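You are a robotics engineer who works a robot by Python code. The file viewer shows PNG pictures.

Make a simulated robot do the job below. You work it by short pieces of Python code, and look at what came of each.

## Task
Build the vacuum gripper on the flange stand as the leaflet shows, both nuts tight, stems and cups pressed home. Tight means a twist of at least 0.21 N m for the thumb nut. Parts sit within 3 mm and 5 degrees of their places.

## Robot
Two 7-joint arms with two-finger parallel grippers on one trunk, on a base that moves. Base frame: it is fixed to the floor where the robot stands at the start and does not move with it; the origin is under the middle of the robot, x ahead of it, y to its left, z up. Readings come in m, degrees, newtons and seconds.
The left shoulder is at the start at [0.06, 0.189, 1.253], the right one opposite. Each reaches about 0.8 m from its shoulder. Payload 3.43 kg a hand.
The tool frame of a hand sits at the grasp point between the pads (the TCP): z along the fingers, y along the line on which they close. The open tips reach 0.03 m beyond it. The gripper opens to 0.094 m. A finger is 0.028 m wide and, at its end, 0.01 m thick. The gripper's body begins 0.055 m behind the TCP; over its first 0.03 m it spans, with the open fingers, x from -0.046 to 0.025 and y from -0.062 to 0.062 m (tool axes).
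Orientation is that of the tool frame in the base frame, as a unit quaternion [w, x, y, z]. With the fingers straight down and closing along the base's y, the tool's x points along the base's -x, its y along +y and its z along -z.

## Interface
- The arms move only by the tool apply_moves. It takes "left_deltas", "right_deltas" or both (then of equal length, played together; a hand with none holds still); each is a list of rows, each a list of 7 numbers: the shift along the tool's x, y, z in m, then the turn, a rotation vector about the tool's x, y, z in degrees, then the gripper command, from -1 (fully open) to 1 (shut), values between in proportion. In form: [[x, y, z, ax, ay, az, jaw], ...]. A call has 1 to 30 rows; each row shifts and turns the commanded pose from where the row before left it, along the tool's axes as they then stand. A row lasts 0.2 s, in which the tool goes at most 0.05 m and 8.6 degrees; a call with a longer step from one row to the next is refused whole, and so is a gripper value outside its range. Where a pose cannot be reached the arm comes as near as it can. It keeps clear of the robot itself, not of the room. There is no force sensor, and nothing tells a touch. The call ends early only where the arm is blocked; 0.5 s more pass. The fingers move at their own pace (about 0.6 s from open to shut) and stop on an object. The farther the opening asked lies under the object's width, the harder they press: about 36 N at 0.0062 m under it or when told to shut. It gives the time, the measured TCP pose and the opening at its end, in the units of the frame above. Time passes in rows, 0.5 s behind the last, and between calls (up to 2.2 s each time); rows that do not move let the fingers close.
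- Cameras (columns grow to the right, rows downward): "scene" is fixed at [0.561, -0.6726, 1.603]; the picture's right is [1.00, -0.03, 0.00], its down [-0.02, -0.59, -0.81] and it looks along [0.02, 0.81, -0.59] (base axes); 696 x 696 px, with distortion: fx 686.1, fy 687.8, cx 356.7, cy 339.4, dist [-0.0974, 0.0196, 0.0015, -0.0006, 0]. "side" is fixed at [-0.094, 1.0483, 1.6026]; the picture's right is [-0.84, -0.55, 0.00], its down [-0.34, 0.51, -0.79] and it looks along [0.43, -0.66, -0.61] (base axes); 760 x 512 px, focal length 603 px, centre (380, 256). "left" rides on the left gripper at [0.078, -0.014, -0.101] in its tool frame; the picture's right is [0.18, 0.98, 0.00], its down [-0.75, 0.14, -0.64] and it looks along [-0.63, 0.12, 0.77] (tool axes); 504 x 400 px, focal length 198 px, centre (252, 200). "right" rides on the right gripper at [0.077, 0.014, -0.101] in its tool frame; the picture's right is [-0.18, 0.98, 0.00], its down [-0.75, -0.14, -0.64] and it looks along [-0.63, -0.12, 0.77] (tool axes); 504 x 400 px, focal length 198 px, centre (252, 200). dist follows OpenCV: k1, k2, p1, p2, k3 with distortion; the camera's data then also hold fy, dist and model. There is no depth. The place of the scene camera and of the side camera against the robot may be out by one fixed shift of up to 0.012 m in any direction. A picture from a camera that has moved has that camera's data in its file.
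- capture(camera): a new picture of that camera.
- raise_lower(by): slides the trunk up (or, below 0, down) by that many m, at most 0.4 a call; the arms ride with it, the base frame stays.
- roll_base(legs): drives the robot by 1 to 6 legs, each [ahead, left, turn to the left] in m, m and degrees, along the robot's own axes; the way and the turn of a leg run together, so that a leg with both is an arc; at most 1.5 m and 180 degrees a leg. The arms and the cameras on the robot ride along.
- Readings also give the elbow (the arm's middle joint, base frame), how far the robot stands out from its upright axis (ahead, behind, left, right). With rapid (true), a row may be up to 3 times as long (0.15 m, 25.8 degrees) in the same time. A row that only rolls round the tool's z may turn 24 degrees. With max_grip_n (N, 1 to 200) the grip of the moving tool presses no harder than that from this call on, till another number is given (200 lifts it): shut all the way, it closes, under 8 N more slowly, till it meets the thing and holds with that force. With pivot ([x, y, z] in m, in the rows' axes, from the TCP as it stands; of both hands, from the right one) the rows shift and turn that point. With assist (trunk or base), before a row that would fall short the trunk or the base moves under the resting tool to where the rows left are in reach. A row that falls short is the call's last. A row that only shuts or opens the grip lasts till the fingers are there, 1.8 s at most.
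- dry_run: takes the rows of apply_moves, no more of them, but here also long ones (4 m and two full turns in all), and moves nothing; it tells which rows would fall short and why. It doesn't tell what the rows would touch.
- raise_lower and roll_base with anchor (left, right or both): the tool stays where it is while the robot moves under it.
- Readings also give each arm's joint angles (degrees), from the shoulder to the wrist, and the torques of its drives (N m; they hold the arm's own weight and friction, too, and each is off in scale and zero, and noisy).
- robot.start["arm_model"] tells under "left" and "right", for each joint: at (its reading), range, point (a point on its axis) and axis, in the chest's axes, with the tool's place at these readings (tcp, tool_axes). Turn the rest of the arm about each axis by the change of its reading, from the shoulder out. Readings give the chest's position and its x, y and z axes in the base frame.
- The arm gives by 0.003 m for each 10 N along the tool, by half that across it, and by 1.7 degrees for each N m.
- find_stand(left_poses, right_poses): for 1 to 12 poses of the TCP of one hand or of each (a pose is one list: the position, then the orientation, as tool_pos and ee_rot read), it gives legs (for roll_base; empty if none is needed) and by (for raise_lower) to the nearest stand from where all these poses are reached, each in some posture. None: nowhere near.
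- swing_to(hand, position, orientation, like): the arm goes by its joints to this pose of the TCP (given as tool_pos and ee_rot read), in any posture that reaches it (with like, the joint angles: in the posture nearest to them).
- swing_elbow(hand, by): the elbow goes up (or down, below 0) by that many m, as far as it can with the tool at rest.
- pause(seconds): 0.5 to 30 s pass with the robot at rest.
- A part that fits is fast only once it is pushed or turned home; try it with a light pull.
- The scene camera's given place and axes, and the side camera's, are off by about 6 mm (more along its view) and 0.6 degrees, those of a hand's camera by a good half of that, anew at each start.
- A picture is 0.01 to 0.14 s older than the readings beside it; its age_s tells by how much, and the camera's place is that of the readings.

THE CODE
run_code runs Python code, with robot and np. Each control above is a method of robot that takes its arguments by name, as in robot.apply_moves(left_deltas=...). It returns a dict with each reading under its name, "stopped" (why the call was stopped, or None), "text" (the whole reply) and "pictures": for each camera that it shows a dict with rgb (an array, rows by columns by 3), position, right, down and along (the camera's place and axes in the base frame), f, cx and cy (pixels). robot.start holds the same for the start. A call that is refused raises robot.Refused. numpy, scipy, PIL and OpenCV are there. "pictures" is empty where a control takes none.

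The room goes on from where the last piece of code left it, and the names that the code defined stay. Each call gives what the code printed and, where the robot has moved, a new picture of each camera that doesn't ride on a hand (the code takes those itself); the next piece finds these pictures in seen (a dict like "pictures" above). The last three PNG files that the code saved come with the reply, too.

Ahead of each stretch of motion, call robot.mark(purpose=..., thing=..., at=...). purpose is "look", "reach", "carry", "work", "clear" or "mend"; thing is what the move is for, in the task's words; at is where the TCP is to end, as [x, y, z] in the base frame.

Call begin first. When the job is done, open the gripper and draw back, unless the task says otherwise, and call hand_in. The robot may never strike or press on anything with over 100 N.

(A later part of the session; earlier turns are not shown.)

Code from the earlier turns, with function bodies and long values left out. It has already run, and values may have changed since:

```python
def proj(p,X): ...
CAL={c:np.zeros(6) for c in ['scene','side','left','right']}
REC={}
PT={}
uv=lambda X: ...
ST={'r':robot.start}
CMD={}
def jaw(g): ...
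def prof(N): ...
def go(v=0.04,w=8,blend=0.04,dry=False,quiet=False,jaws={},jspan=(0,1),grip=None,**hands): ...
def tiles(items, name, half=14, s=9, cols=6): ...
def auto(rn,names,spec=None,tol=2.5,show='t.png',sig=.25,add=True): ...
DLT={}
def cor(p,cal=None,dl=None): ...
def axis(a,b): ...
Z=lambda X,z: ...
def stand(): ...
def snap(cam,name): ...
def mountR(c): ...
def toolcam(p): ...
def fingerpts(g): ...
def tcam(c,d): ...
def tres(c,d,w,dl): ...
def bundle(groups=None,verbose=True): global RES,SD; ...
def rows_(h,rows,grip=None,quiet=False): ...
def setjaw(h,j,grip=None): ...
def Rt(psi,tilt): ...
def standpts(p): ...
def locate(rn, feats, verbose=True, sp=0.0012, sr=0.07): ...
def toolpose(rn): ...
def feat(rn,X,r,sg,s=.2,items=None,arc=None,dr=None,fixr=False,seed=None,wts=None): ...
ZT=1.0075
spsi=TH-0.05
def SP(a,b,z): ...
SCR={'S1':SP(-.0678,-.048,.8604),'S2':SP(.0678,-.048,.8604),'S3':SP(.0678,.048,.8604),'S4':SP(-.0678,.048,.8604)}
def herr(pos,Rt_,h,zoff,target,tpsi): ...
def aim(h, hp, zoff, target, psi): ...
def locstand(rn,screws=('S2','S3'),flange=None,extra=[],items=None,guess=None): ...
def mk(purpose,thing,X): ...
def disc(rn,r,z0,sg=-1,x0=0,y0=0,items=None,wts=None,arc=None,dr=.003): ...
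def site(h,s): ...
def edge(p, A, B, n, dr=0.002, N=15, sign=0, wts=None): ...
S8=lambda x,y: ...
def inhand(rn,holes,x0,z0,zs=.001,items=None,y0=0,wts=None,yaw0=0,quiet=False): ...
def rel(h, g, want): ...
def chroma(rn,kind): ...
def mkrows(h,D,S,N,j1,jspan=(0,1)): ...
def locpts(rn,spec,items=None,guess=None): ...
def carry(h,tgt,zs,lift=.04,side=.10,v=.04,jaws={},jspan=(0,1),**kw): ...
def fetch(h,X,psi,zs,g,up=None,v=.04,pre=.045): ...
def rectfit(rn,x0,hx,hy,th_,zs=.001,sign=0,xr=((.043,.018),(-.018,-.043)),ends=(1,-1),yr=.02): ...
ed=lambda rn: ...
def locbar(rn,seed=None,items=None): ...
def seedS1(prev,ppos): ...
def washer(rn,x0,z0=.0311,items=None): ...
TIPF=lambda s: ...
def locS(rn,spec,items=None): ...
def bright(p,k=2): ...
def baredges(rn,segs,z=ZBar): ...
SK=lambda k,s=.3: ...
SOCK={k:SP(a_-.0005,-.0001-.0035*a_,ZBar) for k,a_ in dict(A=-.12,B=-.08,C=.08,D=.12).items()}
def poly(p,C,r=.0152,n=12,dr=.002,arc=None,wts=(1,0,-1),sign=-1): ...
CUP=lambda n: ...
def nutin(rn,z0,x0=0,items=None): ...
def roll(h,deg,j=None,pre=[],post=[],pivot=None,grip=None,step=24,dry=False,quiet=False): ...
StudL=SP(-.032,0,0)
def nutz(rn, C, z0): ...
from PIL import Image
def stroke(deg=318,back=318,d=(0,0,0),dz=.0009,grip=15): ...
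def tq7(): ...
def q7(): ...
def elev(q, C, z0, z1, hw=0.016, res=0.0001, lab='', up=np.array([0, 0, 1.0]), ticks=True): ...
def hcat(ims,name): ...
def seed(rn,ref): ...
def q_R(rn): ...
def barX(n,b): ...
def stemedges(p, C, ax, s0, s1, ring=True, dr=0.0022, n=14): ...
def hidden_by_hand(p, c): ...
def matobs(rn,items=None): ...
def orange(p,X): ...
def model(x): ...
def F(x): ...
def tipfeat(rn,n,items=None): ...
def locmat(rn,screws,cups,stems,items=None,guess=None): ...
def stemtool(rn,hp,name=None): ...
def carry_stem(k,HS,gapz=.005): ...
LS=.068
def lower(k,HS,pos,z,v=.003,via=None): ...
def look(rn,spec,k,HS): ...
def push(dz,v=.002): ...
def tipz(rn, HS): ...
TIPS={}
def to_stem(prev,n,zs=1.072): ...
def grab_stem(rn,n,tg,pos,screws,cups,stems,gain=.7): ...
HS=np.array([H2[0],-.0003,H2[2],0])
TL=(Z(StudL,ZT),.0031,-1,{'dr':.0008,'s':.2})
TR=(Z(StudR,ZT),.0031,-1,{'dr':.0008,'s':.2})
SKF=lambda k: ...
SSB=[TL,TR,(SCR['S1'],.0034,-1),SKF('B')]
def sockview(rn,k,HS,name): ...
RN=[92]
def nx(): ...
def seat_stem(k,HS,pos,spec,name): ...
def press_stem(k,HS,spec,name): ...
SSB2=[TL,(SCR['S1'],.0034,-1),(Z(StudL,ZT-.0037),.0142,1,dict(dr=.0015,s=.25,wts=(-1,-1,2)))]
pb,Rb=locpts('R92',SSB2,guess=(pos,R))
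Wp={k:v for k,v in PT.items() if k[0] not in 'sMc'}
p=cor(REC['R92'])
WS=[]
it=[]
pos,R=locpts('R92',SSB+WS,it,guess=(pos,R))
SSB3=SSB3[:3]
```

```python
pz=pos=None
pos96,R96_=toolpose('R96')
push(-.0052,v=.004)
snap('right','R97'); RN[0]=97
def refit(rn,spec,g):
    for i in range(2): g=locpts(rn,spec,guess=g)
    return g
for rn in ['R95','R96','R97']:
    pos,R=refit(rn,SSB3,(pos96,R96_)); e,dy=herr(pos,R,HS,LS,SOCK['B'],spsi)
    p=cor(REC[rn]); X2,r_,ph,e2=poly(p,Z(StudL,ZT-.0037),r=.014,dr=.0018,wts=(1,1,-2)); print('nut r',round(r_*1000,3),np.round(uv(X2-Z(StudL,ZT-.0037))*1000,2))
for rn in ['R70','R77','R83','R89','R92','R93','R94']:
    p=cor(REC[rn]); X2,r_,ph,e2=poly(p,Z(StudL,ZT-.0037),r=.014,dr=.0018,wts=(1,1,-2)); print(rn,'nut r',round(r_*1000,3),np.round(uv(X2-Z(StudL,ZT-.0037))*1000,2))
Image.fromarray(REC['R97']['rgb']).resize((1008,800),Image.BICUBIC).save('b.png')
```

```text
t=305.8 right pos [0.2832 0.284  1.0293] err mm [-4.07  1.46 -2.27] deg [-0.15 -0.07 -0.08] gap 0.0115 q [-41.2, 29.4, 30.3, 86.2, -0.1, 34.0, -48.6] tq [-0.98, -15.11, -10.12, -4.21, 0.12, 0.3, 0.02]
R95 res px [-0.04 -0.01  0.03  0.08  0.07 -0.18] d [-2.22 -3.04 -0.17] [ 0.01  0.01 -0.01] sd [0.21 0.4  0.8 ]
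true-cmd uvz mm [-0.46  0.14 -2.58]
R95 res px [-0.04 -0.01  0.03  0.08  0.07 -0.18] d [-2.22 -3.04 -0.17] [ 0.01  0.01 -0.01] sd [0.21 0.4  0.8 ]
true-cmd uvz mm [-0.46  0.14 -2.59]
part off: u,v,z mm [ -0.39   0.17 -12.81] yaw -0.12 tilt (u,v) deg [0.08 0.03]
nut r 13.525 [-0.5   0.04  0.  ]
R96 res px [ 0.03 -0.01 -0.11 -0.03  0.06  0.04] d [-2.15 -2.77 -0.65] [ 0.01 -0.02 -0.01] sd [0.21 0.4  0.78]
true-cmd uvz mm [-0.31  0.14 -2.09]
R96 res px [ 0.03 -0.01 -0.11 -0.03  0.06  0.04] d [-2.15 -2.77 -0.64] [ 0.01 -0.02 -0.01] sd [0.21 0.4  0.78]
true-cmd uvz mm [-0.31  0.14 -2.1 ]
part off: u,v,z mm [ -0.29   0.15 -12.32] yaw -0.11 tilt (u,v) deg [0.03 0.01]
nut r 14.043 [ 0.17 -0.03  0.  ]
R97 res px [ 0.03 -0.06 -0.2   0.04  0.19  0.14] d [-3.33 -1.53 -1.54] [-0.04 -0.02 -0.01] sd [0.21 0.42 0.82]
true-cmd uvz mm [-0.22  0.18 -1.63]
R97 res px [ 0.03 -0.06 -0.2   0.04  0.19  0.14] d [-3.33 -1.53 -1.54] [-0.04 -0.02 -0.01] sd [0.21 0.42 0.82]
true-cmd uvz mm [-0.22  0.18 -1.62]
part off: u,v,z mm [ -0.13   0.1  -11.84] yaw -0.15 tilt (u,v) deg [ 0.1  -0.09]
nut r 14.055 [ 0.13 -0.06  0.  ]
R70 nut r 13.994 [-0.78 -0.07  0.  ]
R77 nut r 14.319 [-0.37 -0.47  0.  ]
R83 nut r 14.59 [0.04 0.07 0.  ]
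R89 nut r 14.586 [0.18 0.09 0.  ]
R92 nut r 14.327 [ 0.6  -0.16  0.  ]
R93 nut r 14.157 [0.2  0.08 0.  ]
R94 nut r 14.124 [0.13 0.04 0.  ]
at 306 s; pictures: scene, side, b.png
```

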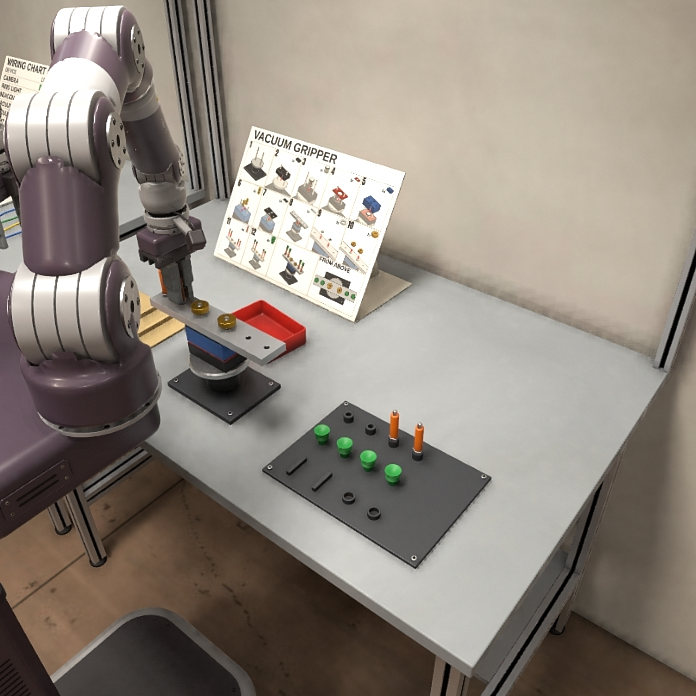

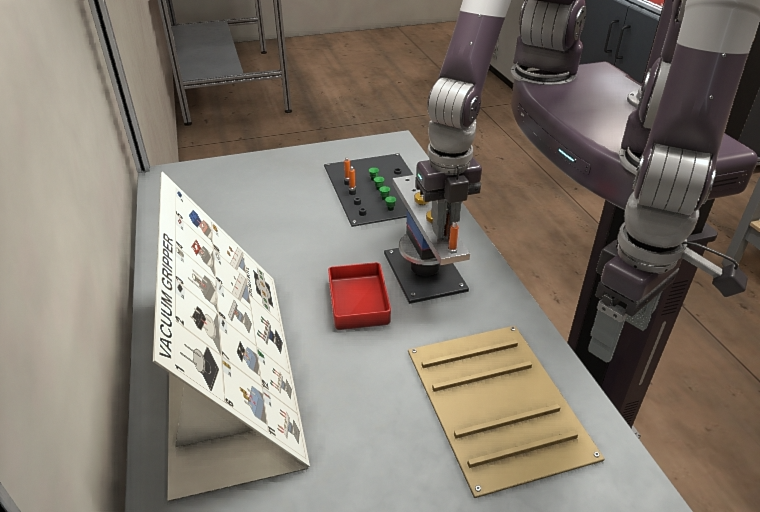

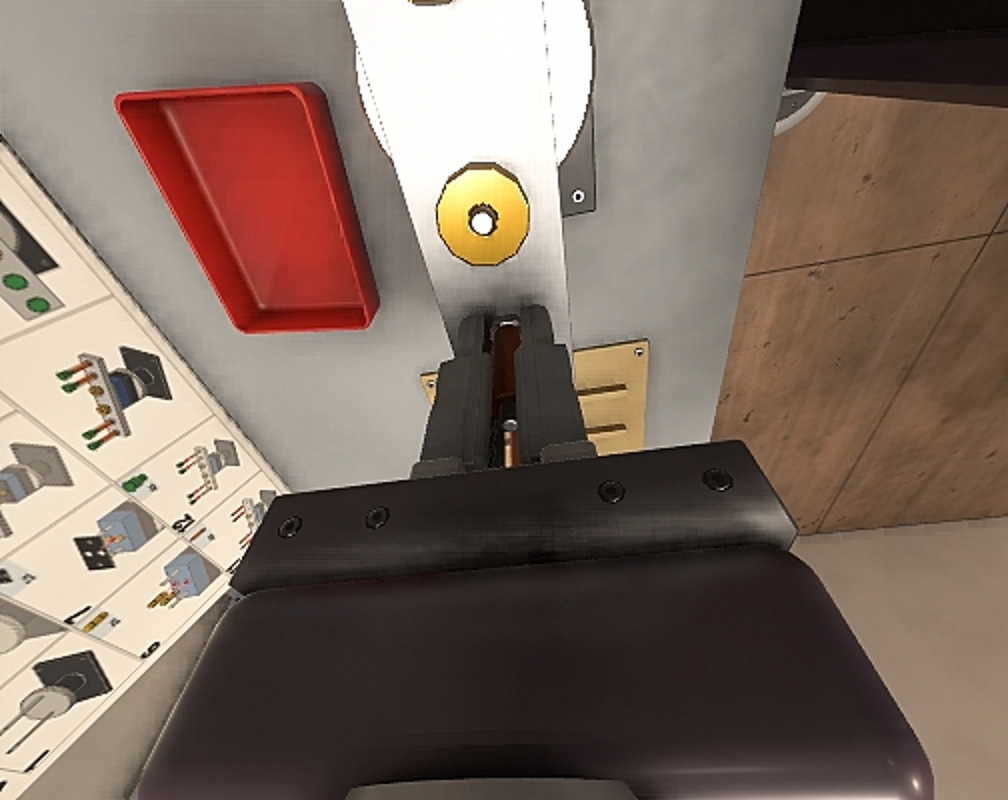

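```python
TIPS['B']=pos+R@HS[:3]
p,R=CMD['right']
mk('clear','second stem',Z(p,1.072))
rows_('right',[[0,0,0,0,0,0,jaw(.032)]],quiet=True)
go(right=[(Z(p,1.072),R)],v=.03)
snap('right','R98'); RN[0]=98; it=[]
SSB4=[TL,TR,(SCR['S1'],.0034,-1),WS[1]]
pos,R=locpts('R98',SSB4,it)
p=cor(REC['R98'])
hcat([elev(p,SOCK[k],.975,1.06,lab=k) for k in 'AB'],'a.png')
snap('side','D23'); snap('scene','S23')
Image.fromarray(REC['R98']['rgb']).resize((1008,800),Image.BICUBIC).save('b.png')
tiles(it,'c.png',half=14,s=7)
```

```text
t=307.2 right pos [0.2826 0.2827 1.0699] err mm [-4.67  0.16 -2.1 ] deg [-0.15 -0.07 -0.08] gap 0.0318 q [-41.3, 24.9, 28.1, 87.7, -0.1, 39.3, -48.5] tq [-0.99, -12.72, -9.86, -5.02, 0.12, 0.09, 0.01]
R98 res px [ 0.06  0.01  0.02 -0.19 -0.37  0.35] d [-1.53 -1.65 -1.29] [ 0.01 -0.06  0.02] sd [0.29 0.59 1.02]
true-cmd uvz mm [ 0.28 -1.26  0.04]
at 307 s; pictures: scene, side, a.png, b.png, c.png
```

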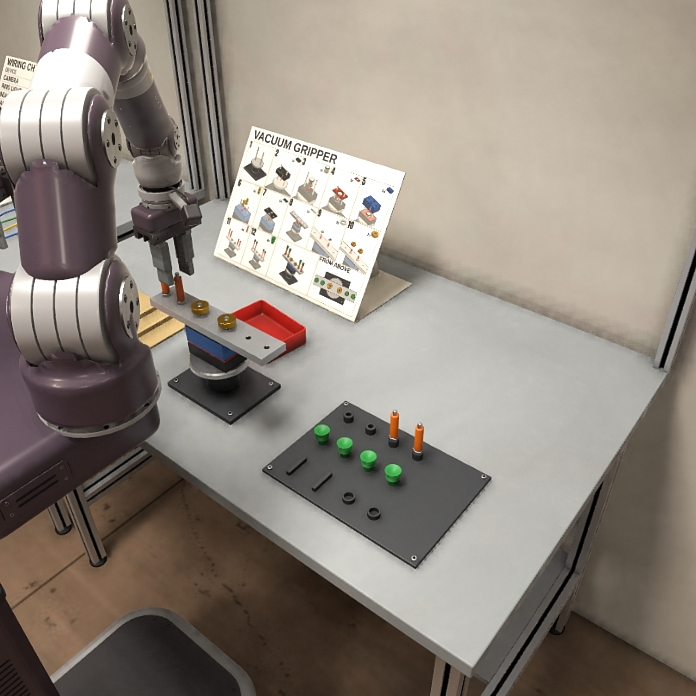

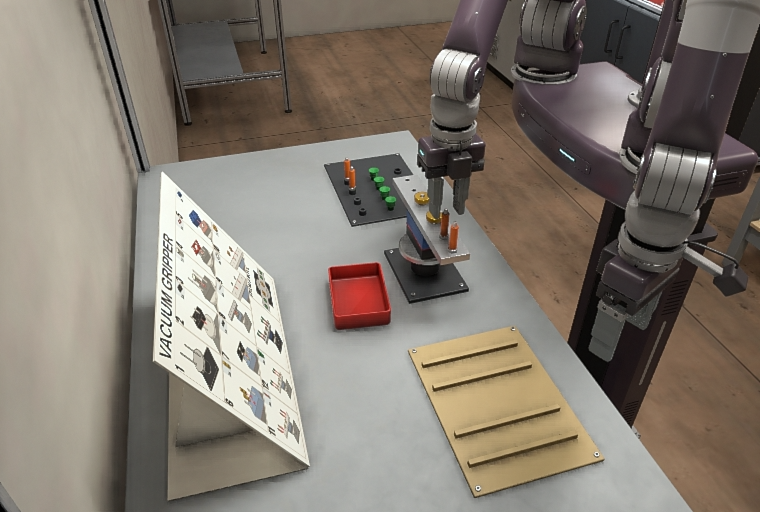

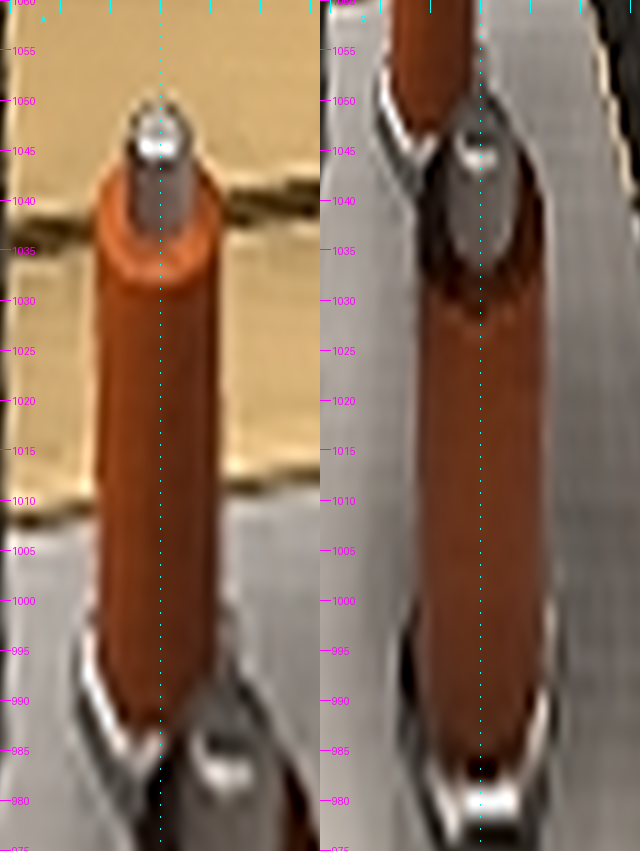

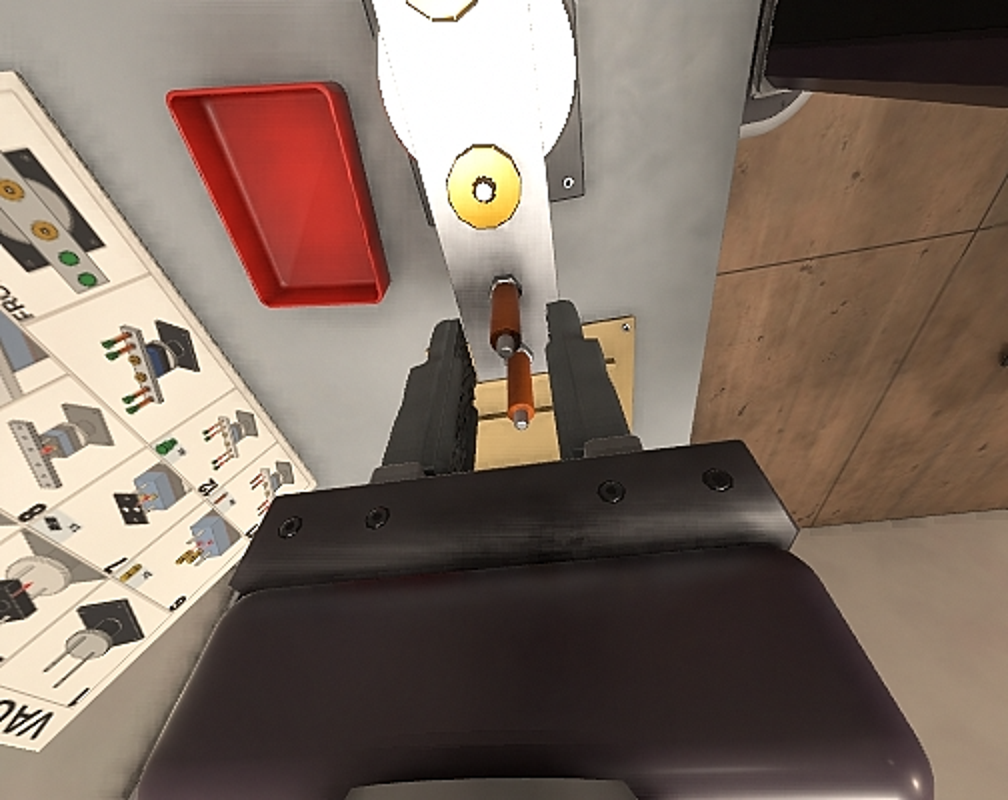

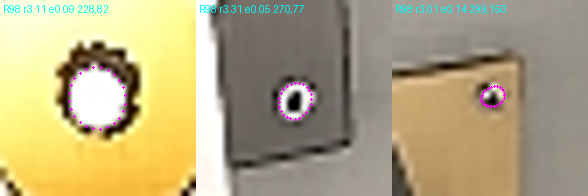

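```python
site('right','mat'); p,R=CMD['right']; n='st3'
tg=aim('right',np.array([-.0005,-.0002,-.015,0]),0,PT[n],spsi)
mk('reach','third stem',tg[0])
G=tg[0]; R2=tg[1]; d=G-p; d[2]=0; L=np.linalg.norm(d)
go(right=[(Z(G-d/L*.07,1.072),R2),(Z(G,.985),R2),(G+[0,0,.010],R2)],v=.04,blend=.025)
rn=nx(); snap('right',rn)
it=[];pos,R=locmat(rn,['M1'],['c2','c3','c4'],['st3','st4'],it)
print('stem in tool',np.round(R.T@(PT['st3']-pos)*1000,2))
tiles(it,'a.png',half=24,s=4,cols=7)
snap('side','D24'); snap('scene','S24')
print([k for k in DLT if REC[k]['cam'] in('scene','side')], CAL.keys())
hcat([elev(cor(REC[q]),SOCK[k],.975,1.06,lab=q+k) for q in['S24','D24'] for k in 'AB'],'b.png')
```

```text
t=311.2 right pos [0.6307 0.0814 0.9185] err mm [-0.64 -0.25  1.81] deg [-0.25 -0.03 -0.08] gap 0.0318 q [18.1, 42.5, 36.6, 81.0, -0.4, 19.8, -107.6] tq [-1.16, -14.71, -8.71, -3.13, 0.15, -0.1, 0.0]
R99 res px [ 0.    0.08  0.03 -0.02  0.04 -0.03  0.04  0.04  0.18 -0.23 -0.23  0.1 ] d [-0.47 -0.25 -0.66] [-0.01  0.03  0.01] sd [0.16 0.18 0.27]
true-cmd uvz mm [ 1.05 -0.4   0.26]
stem in tool [-1.54 -0.59 -4.74]
[] dict_keys(['scene', 'side', 'left', 'right'])
at 311 s; pictures: scene, side, a.png, b.png
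```

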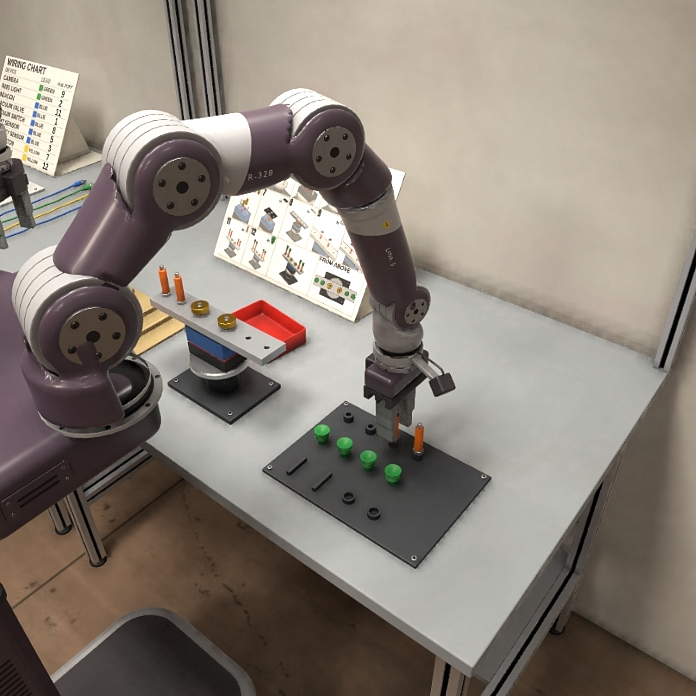

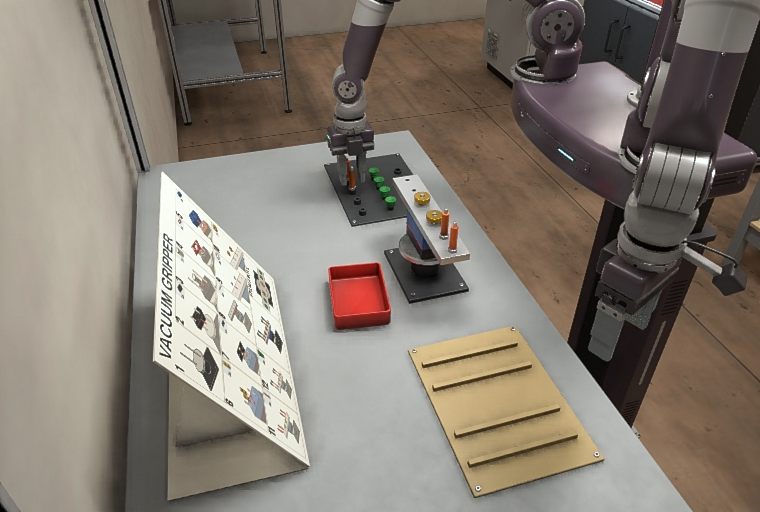

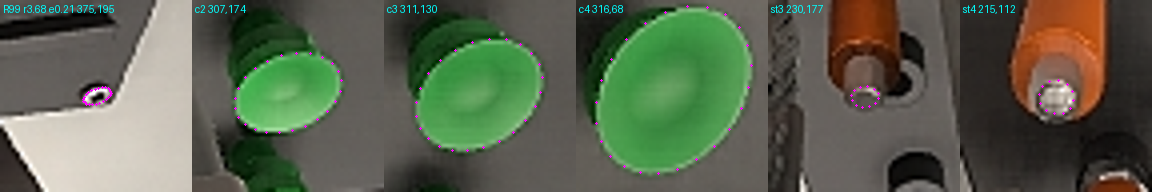

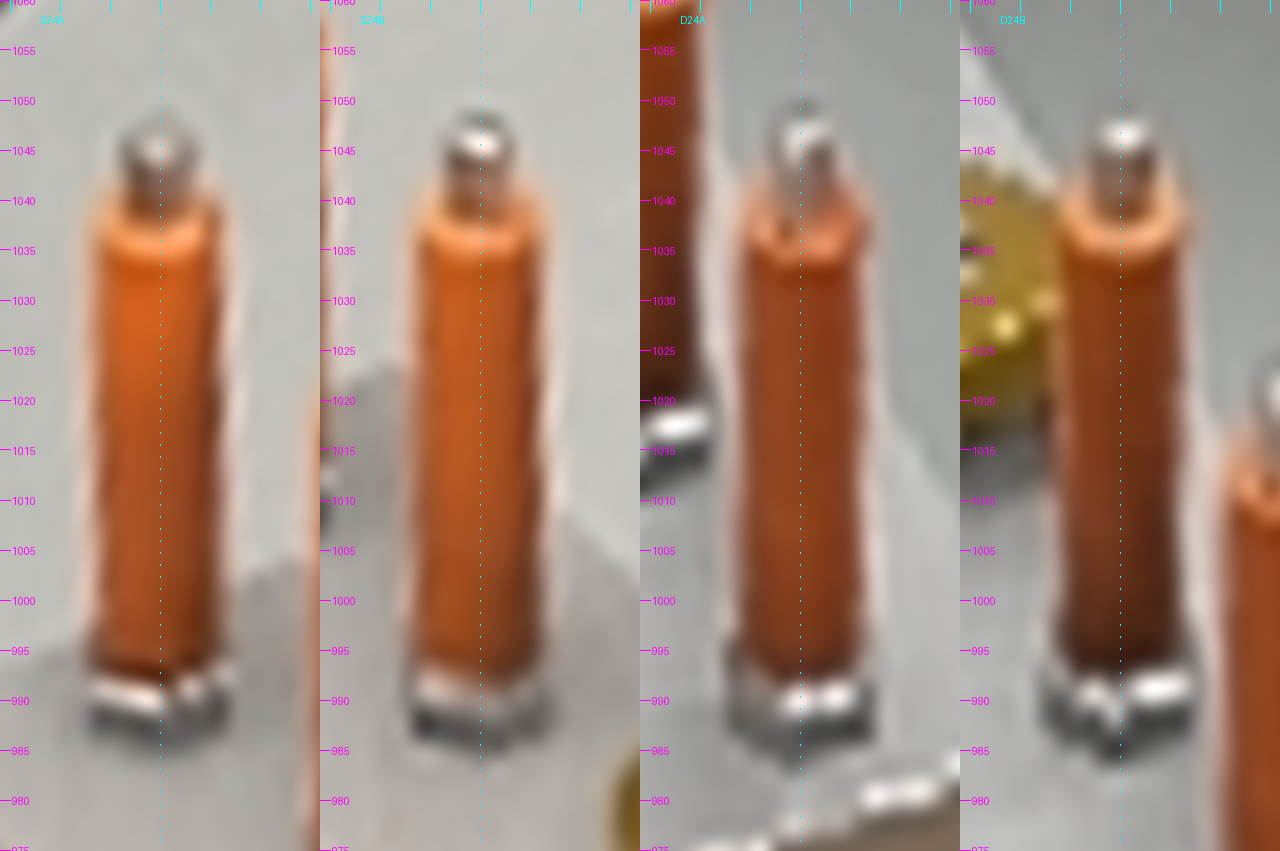

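```python
H3=grab_stem(nx(),'st3',tg,pos,['M1'],['c2','c3','c4'],['st4'])
HS=np.array([H3[0],-.0003,H3[2],0])
assert abs(H3[0])<.003 and abs(H3[2]+.015)<.002 and .0108<ST['r']['right_finger_gap']<.013
carry_stem('C',HS,.006)
rn=nx(); snap('right',rn); it=[]
SSC=[SK('D',.15),(SCR['S2'],.0034,-1),('M1',.0035,-1,dict(s=.4)),('M4',.0035,-1,dict(s=.4))]
pos,R=locpts(rn,SSC+[SKF('C')],it)
e,dy=herr(pos,R,HS,LS,SOCK['C'],spsi)
tiles(it,'a.png',half=14,s=7)
Image.fromarray(REC[rn]['rgb']).resize((1008,800),Image.BICUBIC).save('b.png')
sockview(rn,'C',HS,'c.png')
```

```text
t=312.5 right pos [0.6306 0.0817 0.9066] err mm [-0.74  0.05 -0.09] deg [-0.25 -0.03 -0.08] gap 0.0119 q [18.0, 44.2, 36.8, 80.0, -0.5, 19.1, -107.3] tq [-0.76, -14.31, -8.59, -3.05, 0.15, 0.1, -0.04]
R100 res px [ 0.02 -0.01  0.22 -0.16  0.04  0.14  0.06  0.52 -0.21 -0.35] d [-0.5  -0.66 -1.28] [-0.03  0.03  0.04] sd [0.16 0.2  0.31]
true-cmd uvz mm [ 0.78 -0.19  1.  ]
stem in tool [ -1.25  -0.37 -14.01   0.  ]
t=315.4 right pos [0.4071 0.1823 1.0504] err mm [-2.52  1.97  1.32] deg [ 0.11 -0.04 -0.23] gap 0.0119 q [-20.2, 13.3, 36.6, 104.2, 0.0, 25.7, -69.6] tq [-0.92, -11.03, -8.47, -3.61, 0.09, -0.06, 0.01]
R101 res px [-0.04  0.06  0.14 -0.06 -0.13  0.01 -0.   -0.17] d [-2.25 -1.57 -1.24] [ 0.03  0.02 -0.01] sd [0.22 0.27 0.55]
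true-cmd uvz mm [-1.57  0.05 -0.47]
part off: u,v,z mm [-1.53  0.16  5.53] yaw -0.16 tilt (u,v) deg [0.05 0.11]
at 315 s; pictures: scene, side, a.png, b.png, c.png
```

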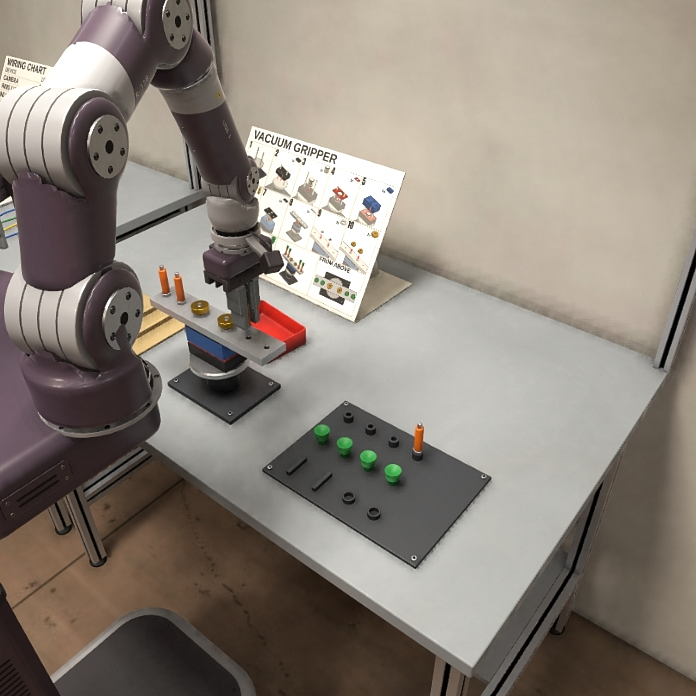

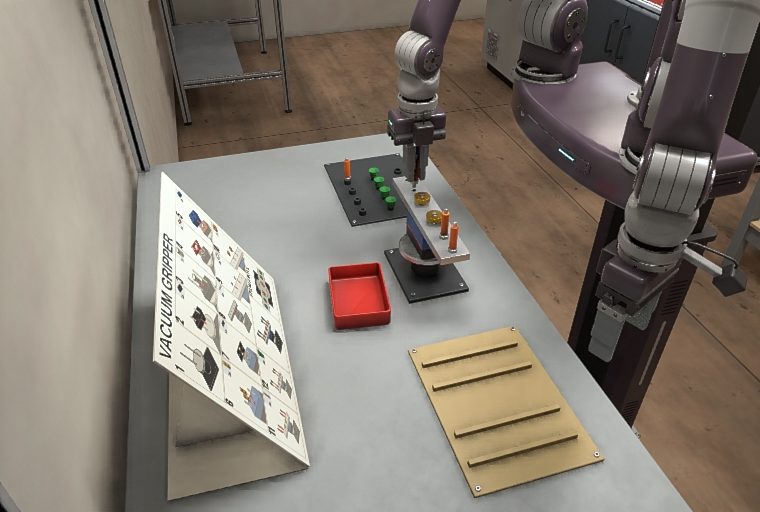

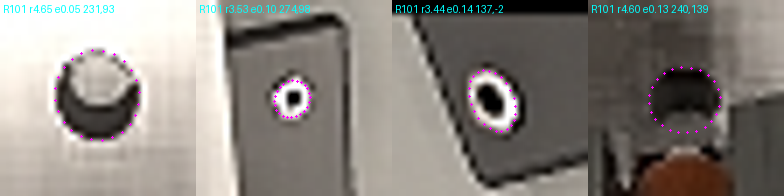

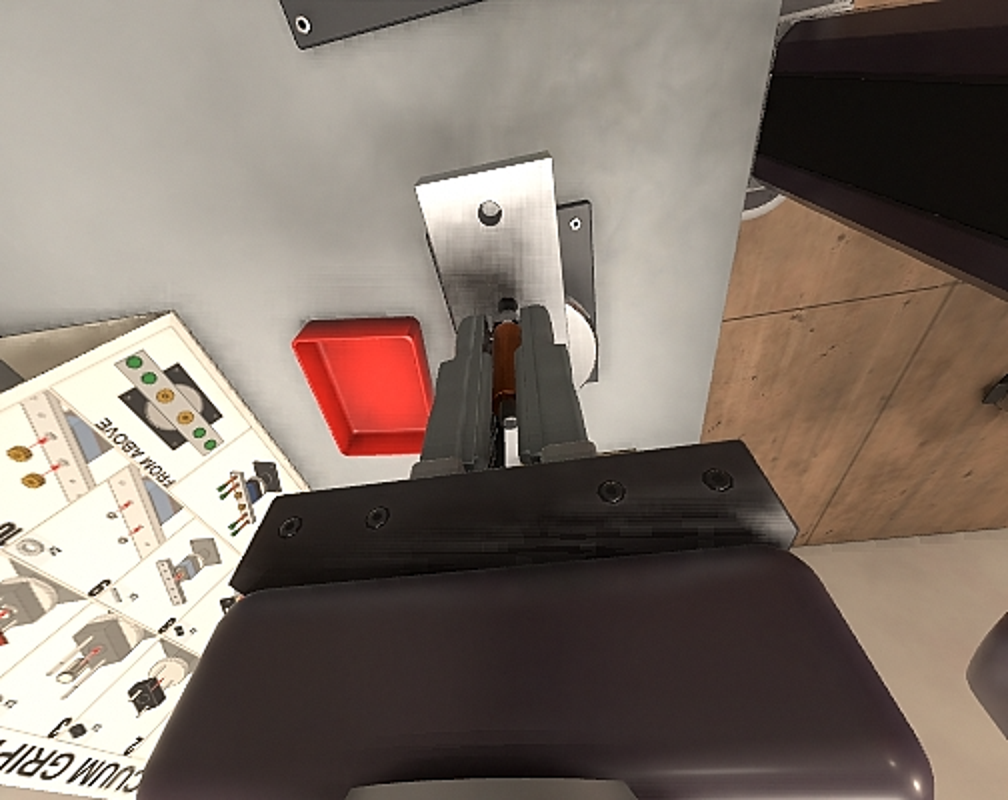

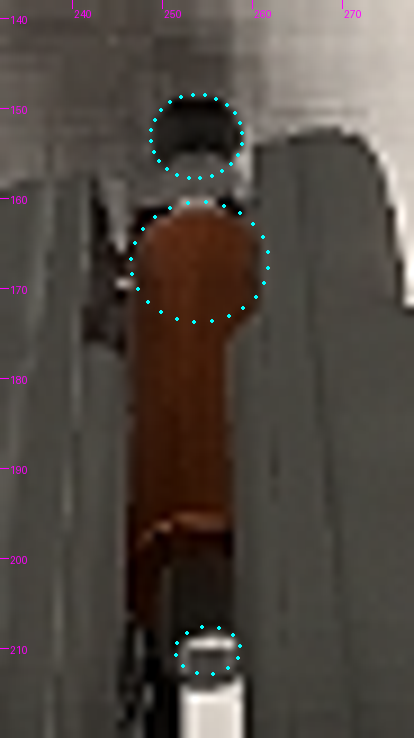

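```python
def look(rn,spec,k,HS):
    snap('right',rn); p,R=CMD['right']; zs=SOCK[k][2]-.011+LS+HS[2]
    pos,R=locpts(rn,spec,guess=(Z(p,max(p[2],zs)),R)); e,dy=herr(pos,R,HS,LS,SOCK[k],spsi); return pos,R,e
def press_stem(k,HS,spec,name):
    t2=ST['r']['right_joint torques'][1]
    r0=nx(); pos,R,e=look(r0,spec,k,HS)
    if e[2]>-.0029: print('not in'); return
    mk('work',name,CMD['right'][0]-[0,0,.0065])
    push(.014,v=.003); r1=nx(); pos,R,e=look(r1,spec,k,HS)
    if e[2]>-.0094 or e[2]<-.013: print('not home?'); return
    over=(pos-CMD['right'][0])[2]
    push(-(over+.0016),v=.004); r2=nx(); pos,R,e2=look(r2,spec,k,HS)
    print('moved by the pull mm',round((e2[2]-e[2])*1000,2),'j2 torque free',t2,'pulling',ST['r']['right_joint torques'][1])
    hcat([stemtool(q,HS) for q in[r0,r1,r2]],'b.png')
    TIPS[k]=pos+R@HS[:3]; print('tip',k,uv(TIPS[k]))
seat_stem('C',HS,pos,SSC,'third stem')
```

```text
t=316.9 right pos [0.4072 0.1806 1.0458] err mm [-2.42  0.27  1.22] deg [ 0.11 -0.04 -0.23] gap 0.0119 q [-19.8, 13.8, 37.0, 104.0, 0.0, 25.0, -69.9] tq [-0.67, -10.73, -8.91, -3.93, 0.09, 0.04, 0.02]
R102 res px [-0.01 -0.01  0.05 -0.02 -0.15  0.11] d [-1.49 -1.78 -2.23] [ 0.01  0.   -0.01] sd [0.22 0.3  0.62]
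true-cmd uvz mm [ 0.18  0.14 -0.12]
part off: u,v,z mm [0.28 0.26 1.37] yaw -0.17 tilt (u,v) deg [0.1  0.12]
t=318.1 right pos [0.4077 0.1808 1.0398] err mm [-1.92  0.47  0.72] deg [ 0.11 -0.04 -0.23] gap 0.0119 q [-19.9, 14.5, 37.4, 103.8, 0.0, 24.2, -69.8] tq [-0.84, -10.36, -8.57, -3.74, 0.18, 0.0, -0.06]
R103 res px [-0.   -0.01  0.02 -0.02 -0.1   0.09] d [-1.24 -2.34 -1.44] [ 0.01  0.   -0.01] sd [0.21 0.29 0.59]
true-cmd uvz mm [-0.15 -0.2   0.04]
part off: u,v,z mm [-0.09 -0.14 -3.96] yaw -0.13 tilt (u,v) deg [0.07 0.07]
t=319.6 right pos [0.4072 0.1803 1.0318] err mm [-2.42 -0.03  6.72] deg [-0.04 -0.11 -0.23] gap 0.0119 q [-20.0, 15.9, 37.9, 103.0, -0.2, 23.1, -69.6] tq [-1.31, -5.54, -4.07, -1.94, 0.19, -0.45, 0.01]
R104 res px [-0.02  0.01  0.09 -0.09 -0.09  0.12] d [-0.59 -1.83 -1.8 ] [ 0.02  0.02 -0.01] sd [0.2  0.27 0.57]
true-cmd uvz mm [-0.51  0.15  5.86]
part off: u,v,z mm [ -0.38   0.25 -12.14] yaw -0.15 tilt (u,v) deg [0.14 0.1 ]
t=320.2 right pos [0.4072 0.1803 1.0318] err mm [-2.42 -0.03 -0.75] deg [-0.04 -0.11 -0.23] gap 0.0119 q [-20.0, 15.6, 38.0, 103.3, -0.2, 23.0, -69.6] tq [-0.84, -12.4, -9.43, -3.33, 0.1, 0.44, -0.03]
R105 res px [-0.01  0.02  0.06 -0.12 -0.13  0.12] d [-0.6  -1.75 -1.89] [ 0.03  0.01 -0.02] sd [0.2  0.27 0.58]
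true-cmd uvz mm [-0.48  0.18 -1.55]
part off: u,v,z mm [ -0.37   0.25 -12.09] yaw -0.15 tilt (u,v) deg [0.11 0.08]
moved by the pull mm 0.05 j2 torque free -10.36 pulling -12.4
tip C [0.1997 0.4001 1.045 ]
at 320 s; pictures: scene, side, a.png, b.png
```

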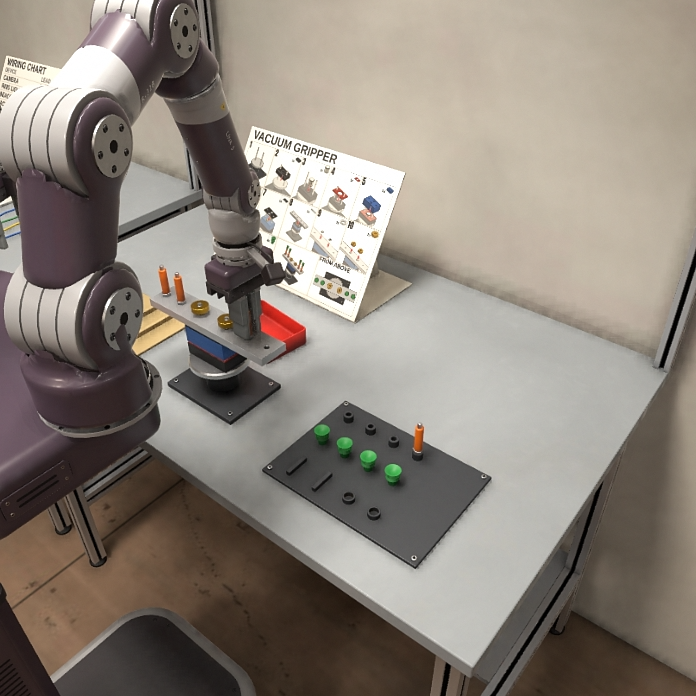

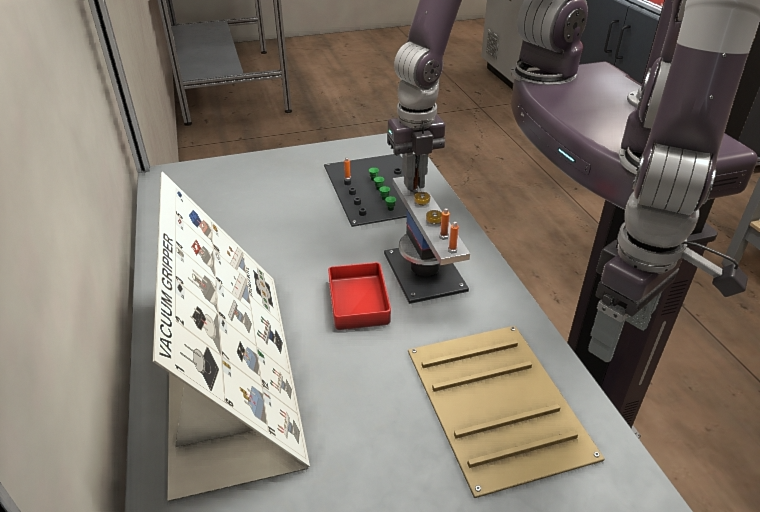

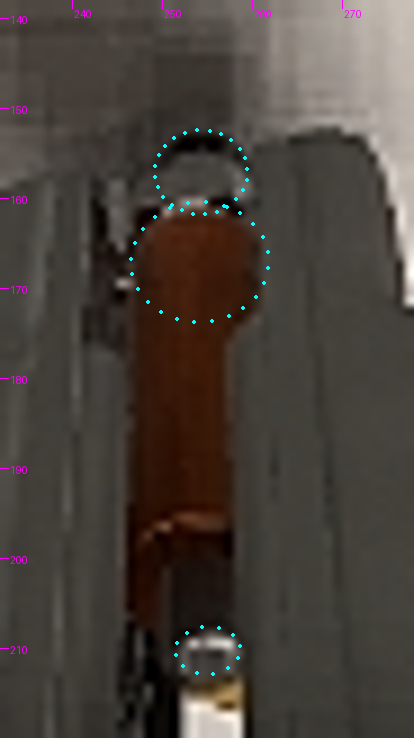

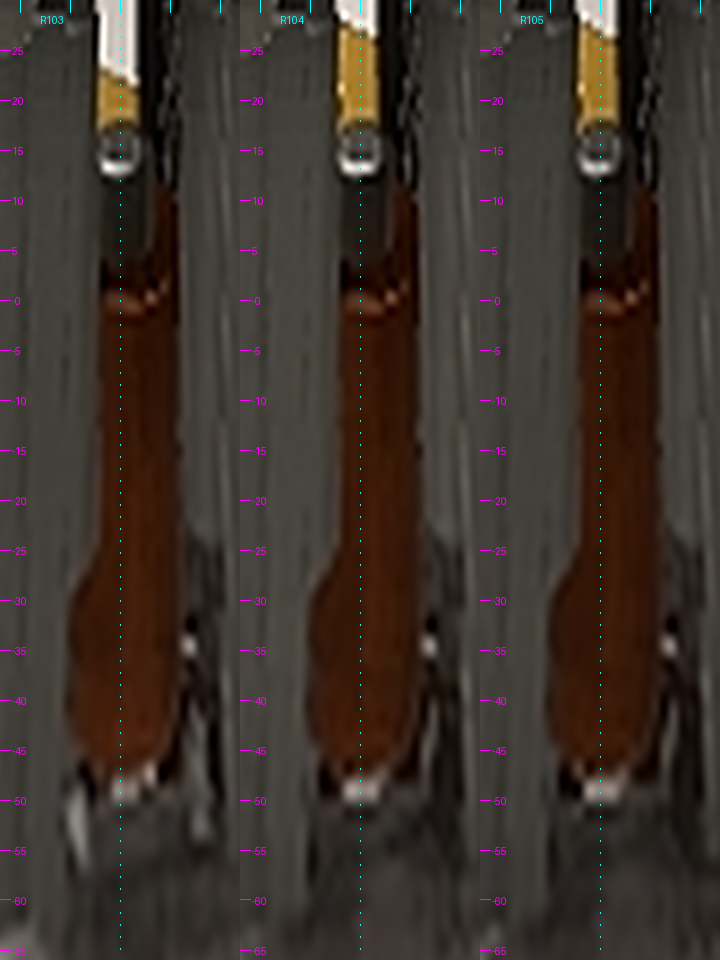

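```python
tg=to_stem('third stem','st4')
rn=nx(); snap('right',rn)
it=[];pos,R=locmat(rn,['M1','M2','M3'],['c2','c3','c4'],['st4'],it)
print('stem in tool',np.round(R.T@(PT['st4']-pos)*1000,2))
tiles(it,'a.png',half=24,s=4,cols=7)
snap('side','D25'); snap('scene','S25')
hcat([elev(cor(REC['S25']),SOCK[k],.975,1.06,lab=k) for k in 'ABC']+[elev(cor(REC['D25']),SOCK['C'],.975,1.06,lab='side C')],'b.png')
Image.fromarray(REC[rn]['rgb']).resize((1008,800),Image.BICUBIC).save('c.png')
```

```text
t=324.4 right pos [0.6669 0.0544 0.9171] err mm [0.98 1.12 0.41] deg [ 0.    0.   -0.23] gap 0.0316 q [24.0, 45.3, 34.4, 77.6, -0.1, 22.6, -113.7] tq [-0.96, -15.12, -9.01, -3.5, 0.12, -0.04, 0.0]
R106 res px [ 0.02  0.21 -0.12  0.08  0.74 -2.08 -0.04  0.01 -0.06  0.01 -0.01  0.01] d [-0.16  0.32 -0.34] [-0.01  0.08 -0.09] sd [0.2  0.2  0.16]
true-cmd uvz mm [ 1.37  1.   -0.09]
stem in tool [-1.86  0.81 -5.09]
at 324 s; pictures: scene, side, a.png, b.png, c.png
```

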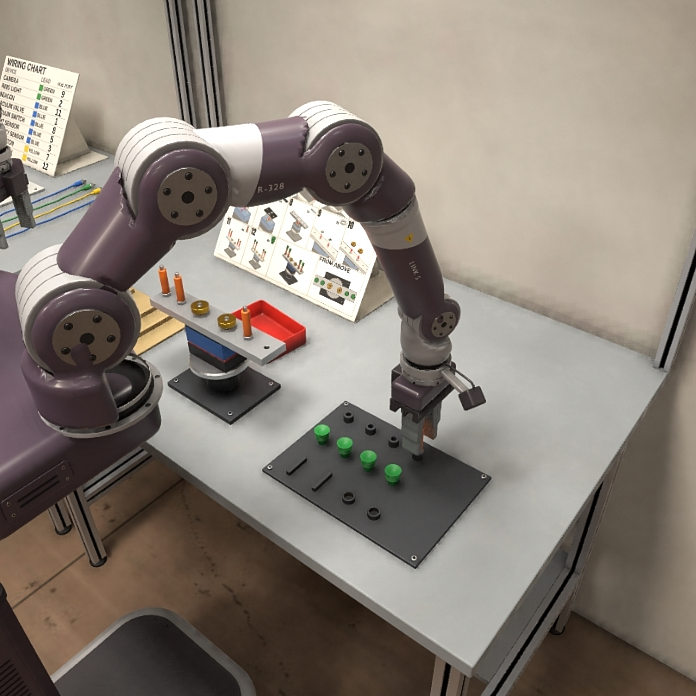

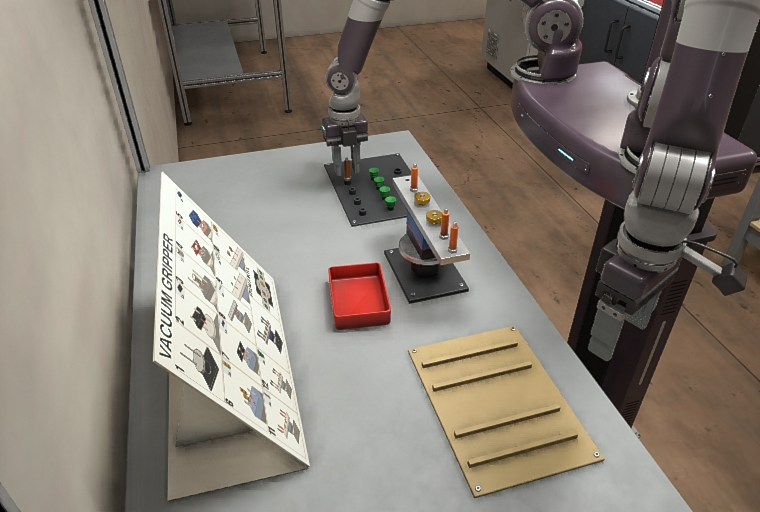

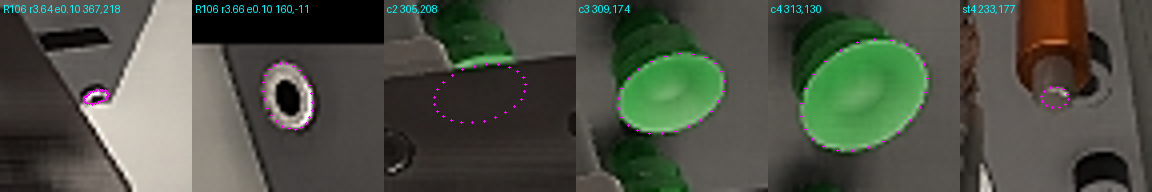

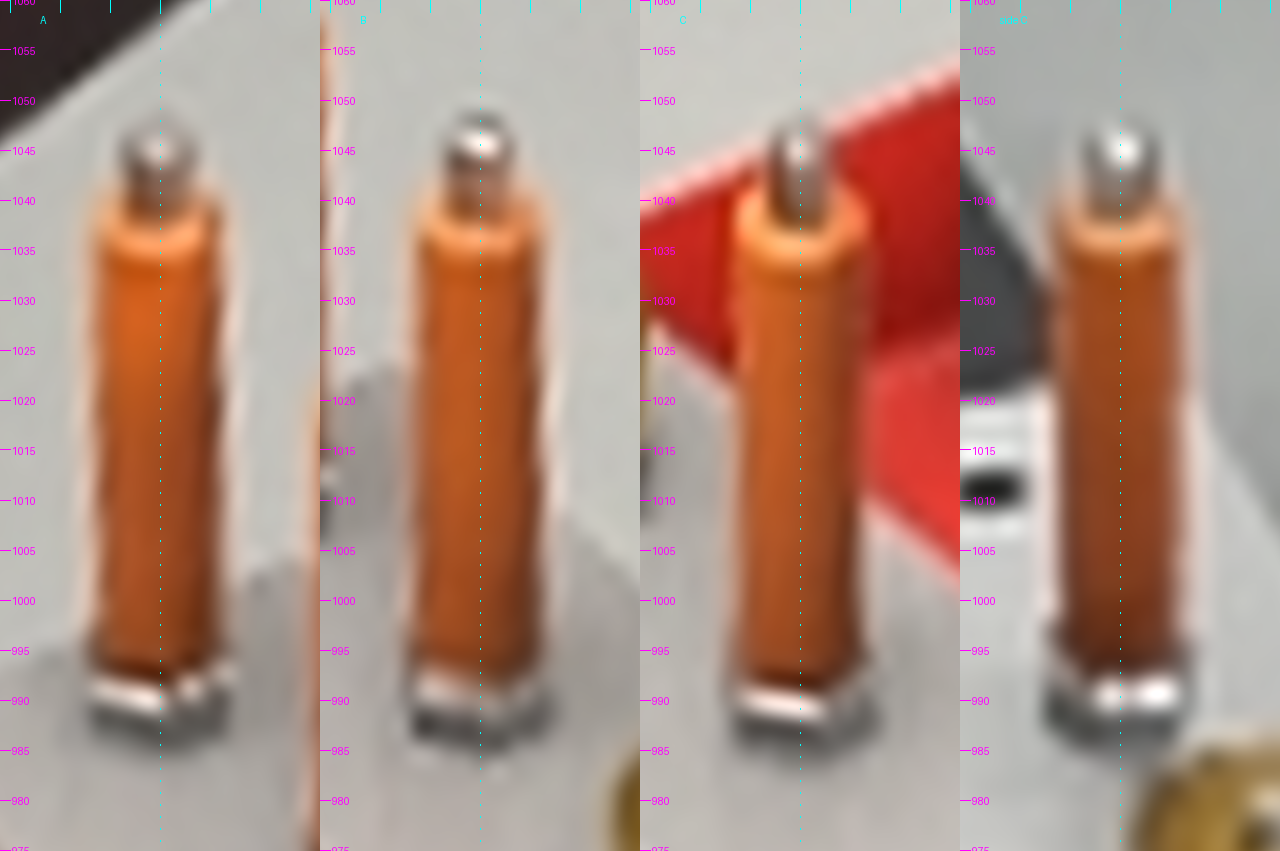

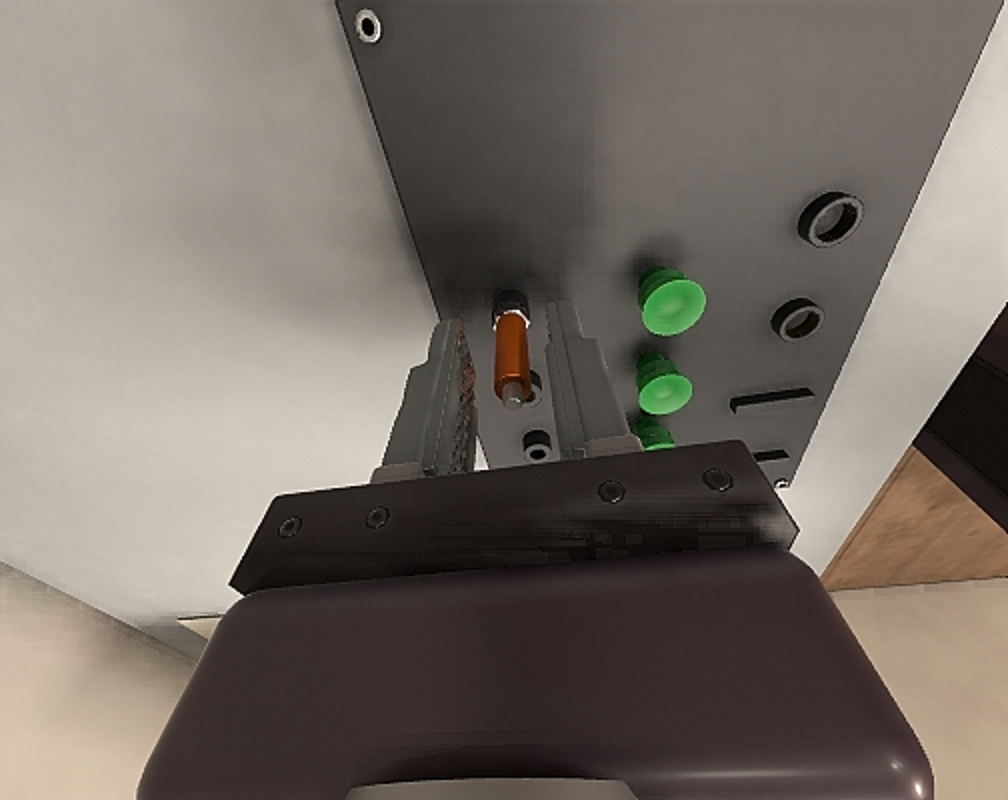

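```python
pos,R=locmat(rn,['M3'],['c3','c4'],['st4'],guess=(pos,R))
H4=grab_stem(nx(),'st4',tg,pos,['M3'],['c3','c4'],[])
HS=np.array([H4[0],-.0003,H4[2],0])
assert abs(H4[0])<.003 and abs(H4[2]+.015)<.002 and .0108<ST['r']['right_finger_gap']<.013
carry_stem('D',HS,.006)
rn=nx(); snap('right',rn); it=[]
SSD=[(SCR['S2'],.0034,-1),('M1',.0035,-1),('M4',.0035,-1),(PT['c1'],.012,-1,dict(wts=(-1,1,0),dr=.002,s=.3,fixr=True))]
p0,R0=locpts(rn,SSD)
pos,R=locpts(rn,SSD+[(SOCK['D'],.0046,1,dict(dr=.0015,s=.12,fixr=True,arc=[(spsi-80,spsi+80)]))],it,guess=(p0,R0))
e,dy=herr(pos,R,HS,LS,SOCK['D'],spsi)
tiles(it,'a.png',half=20,s=5)
Image.fromarray(REC[rn]['rgb']).resize((1008,800),Image.BICUBIC).save('b.png')
sockview(rn,'D',HS,'c.png')
```

```text
R106 res px [-0.11  0.08  0.1  -0.03  0.06 -0.07  0.05 -0.04] d [-0.07  0.37 -0.31] [-0.    0.03 -0.07] sd [0.21 0.21 0.18]
true-cmd uvz mm [ 1.33  1.05 -0.09]
t=325.9 right pos [0.6642 0.0533 0.9068] err mm [-1.72  0.02  0.11] deg [-0.15 -0.07 -0.19] gap 0.0116 q [23.9, 46.7, 34.8, 76.8, -0.2, 21.7, -113.5] tq [-0.92, -15.34, -8.92, -3.54, 0.16, -0.04, -0.03]
R107 res px [ 0.01 -0.01 -0.02  0.04 -0.01 -0.01] d [ 0.57 -0.63 -0.85] [ 0.   -0.    0.01] sd [0.22 0.23 0.17]
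true-cmd uvz mm [-0.33 -0.34 -0.05]
stem in tool [ -0.16  -0.52 -15.06   0.  ]
t=329.0 right pos [0.4357 0.1569 1.0491] err mm [-3.69  1.44  1.07] deg [-0.15 -0.07 -0.19] gap 0.0116 q [-13.7, 11.5, 37.6, 106.5, -0.1, 24.5, -75.9] tq [-1.05, -10.47, -8.7, -3.65, 0.07, 0.01, 0.0]
R108 res px [ 0.    0.16 -0.08 -0.12  0.07  0.  ] d [-0.97 -1.02 -2.2 ] [ 0.    0.01 -0.01] sd [0.41 0.43 0.4 ]
true-cmd uvz mm [-2.04 -1.05  0.47]
R108 res px [ 0.01  0.31  0.   -0.07 -0.06  0.1   0.01 -0.07] d [-0.88 -1.56 -2.01] [-0.04  0.   -0.02] sd [0.22 0.22 0.4 ]
true-cmd uvz mm [-1.84 -1.16  0.04]
part off: u,v,z mm [-1.72 -1.16  6.04] yaw -0.1 tilt (u,v) deg [ 0.13 -0.  ]
at 329 s; pictures: scene, side, a.png, b.png, c.png
```

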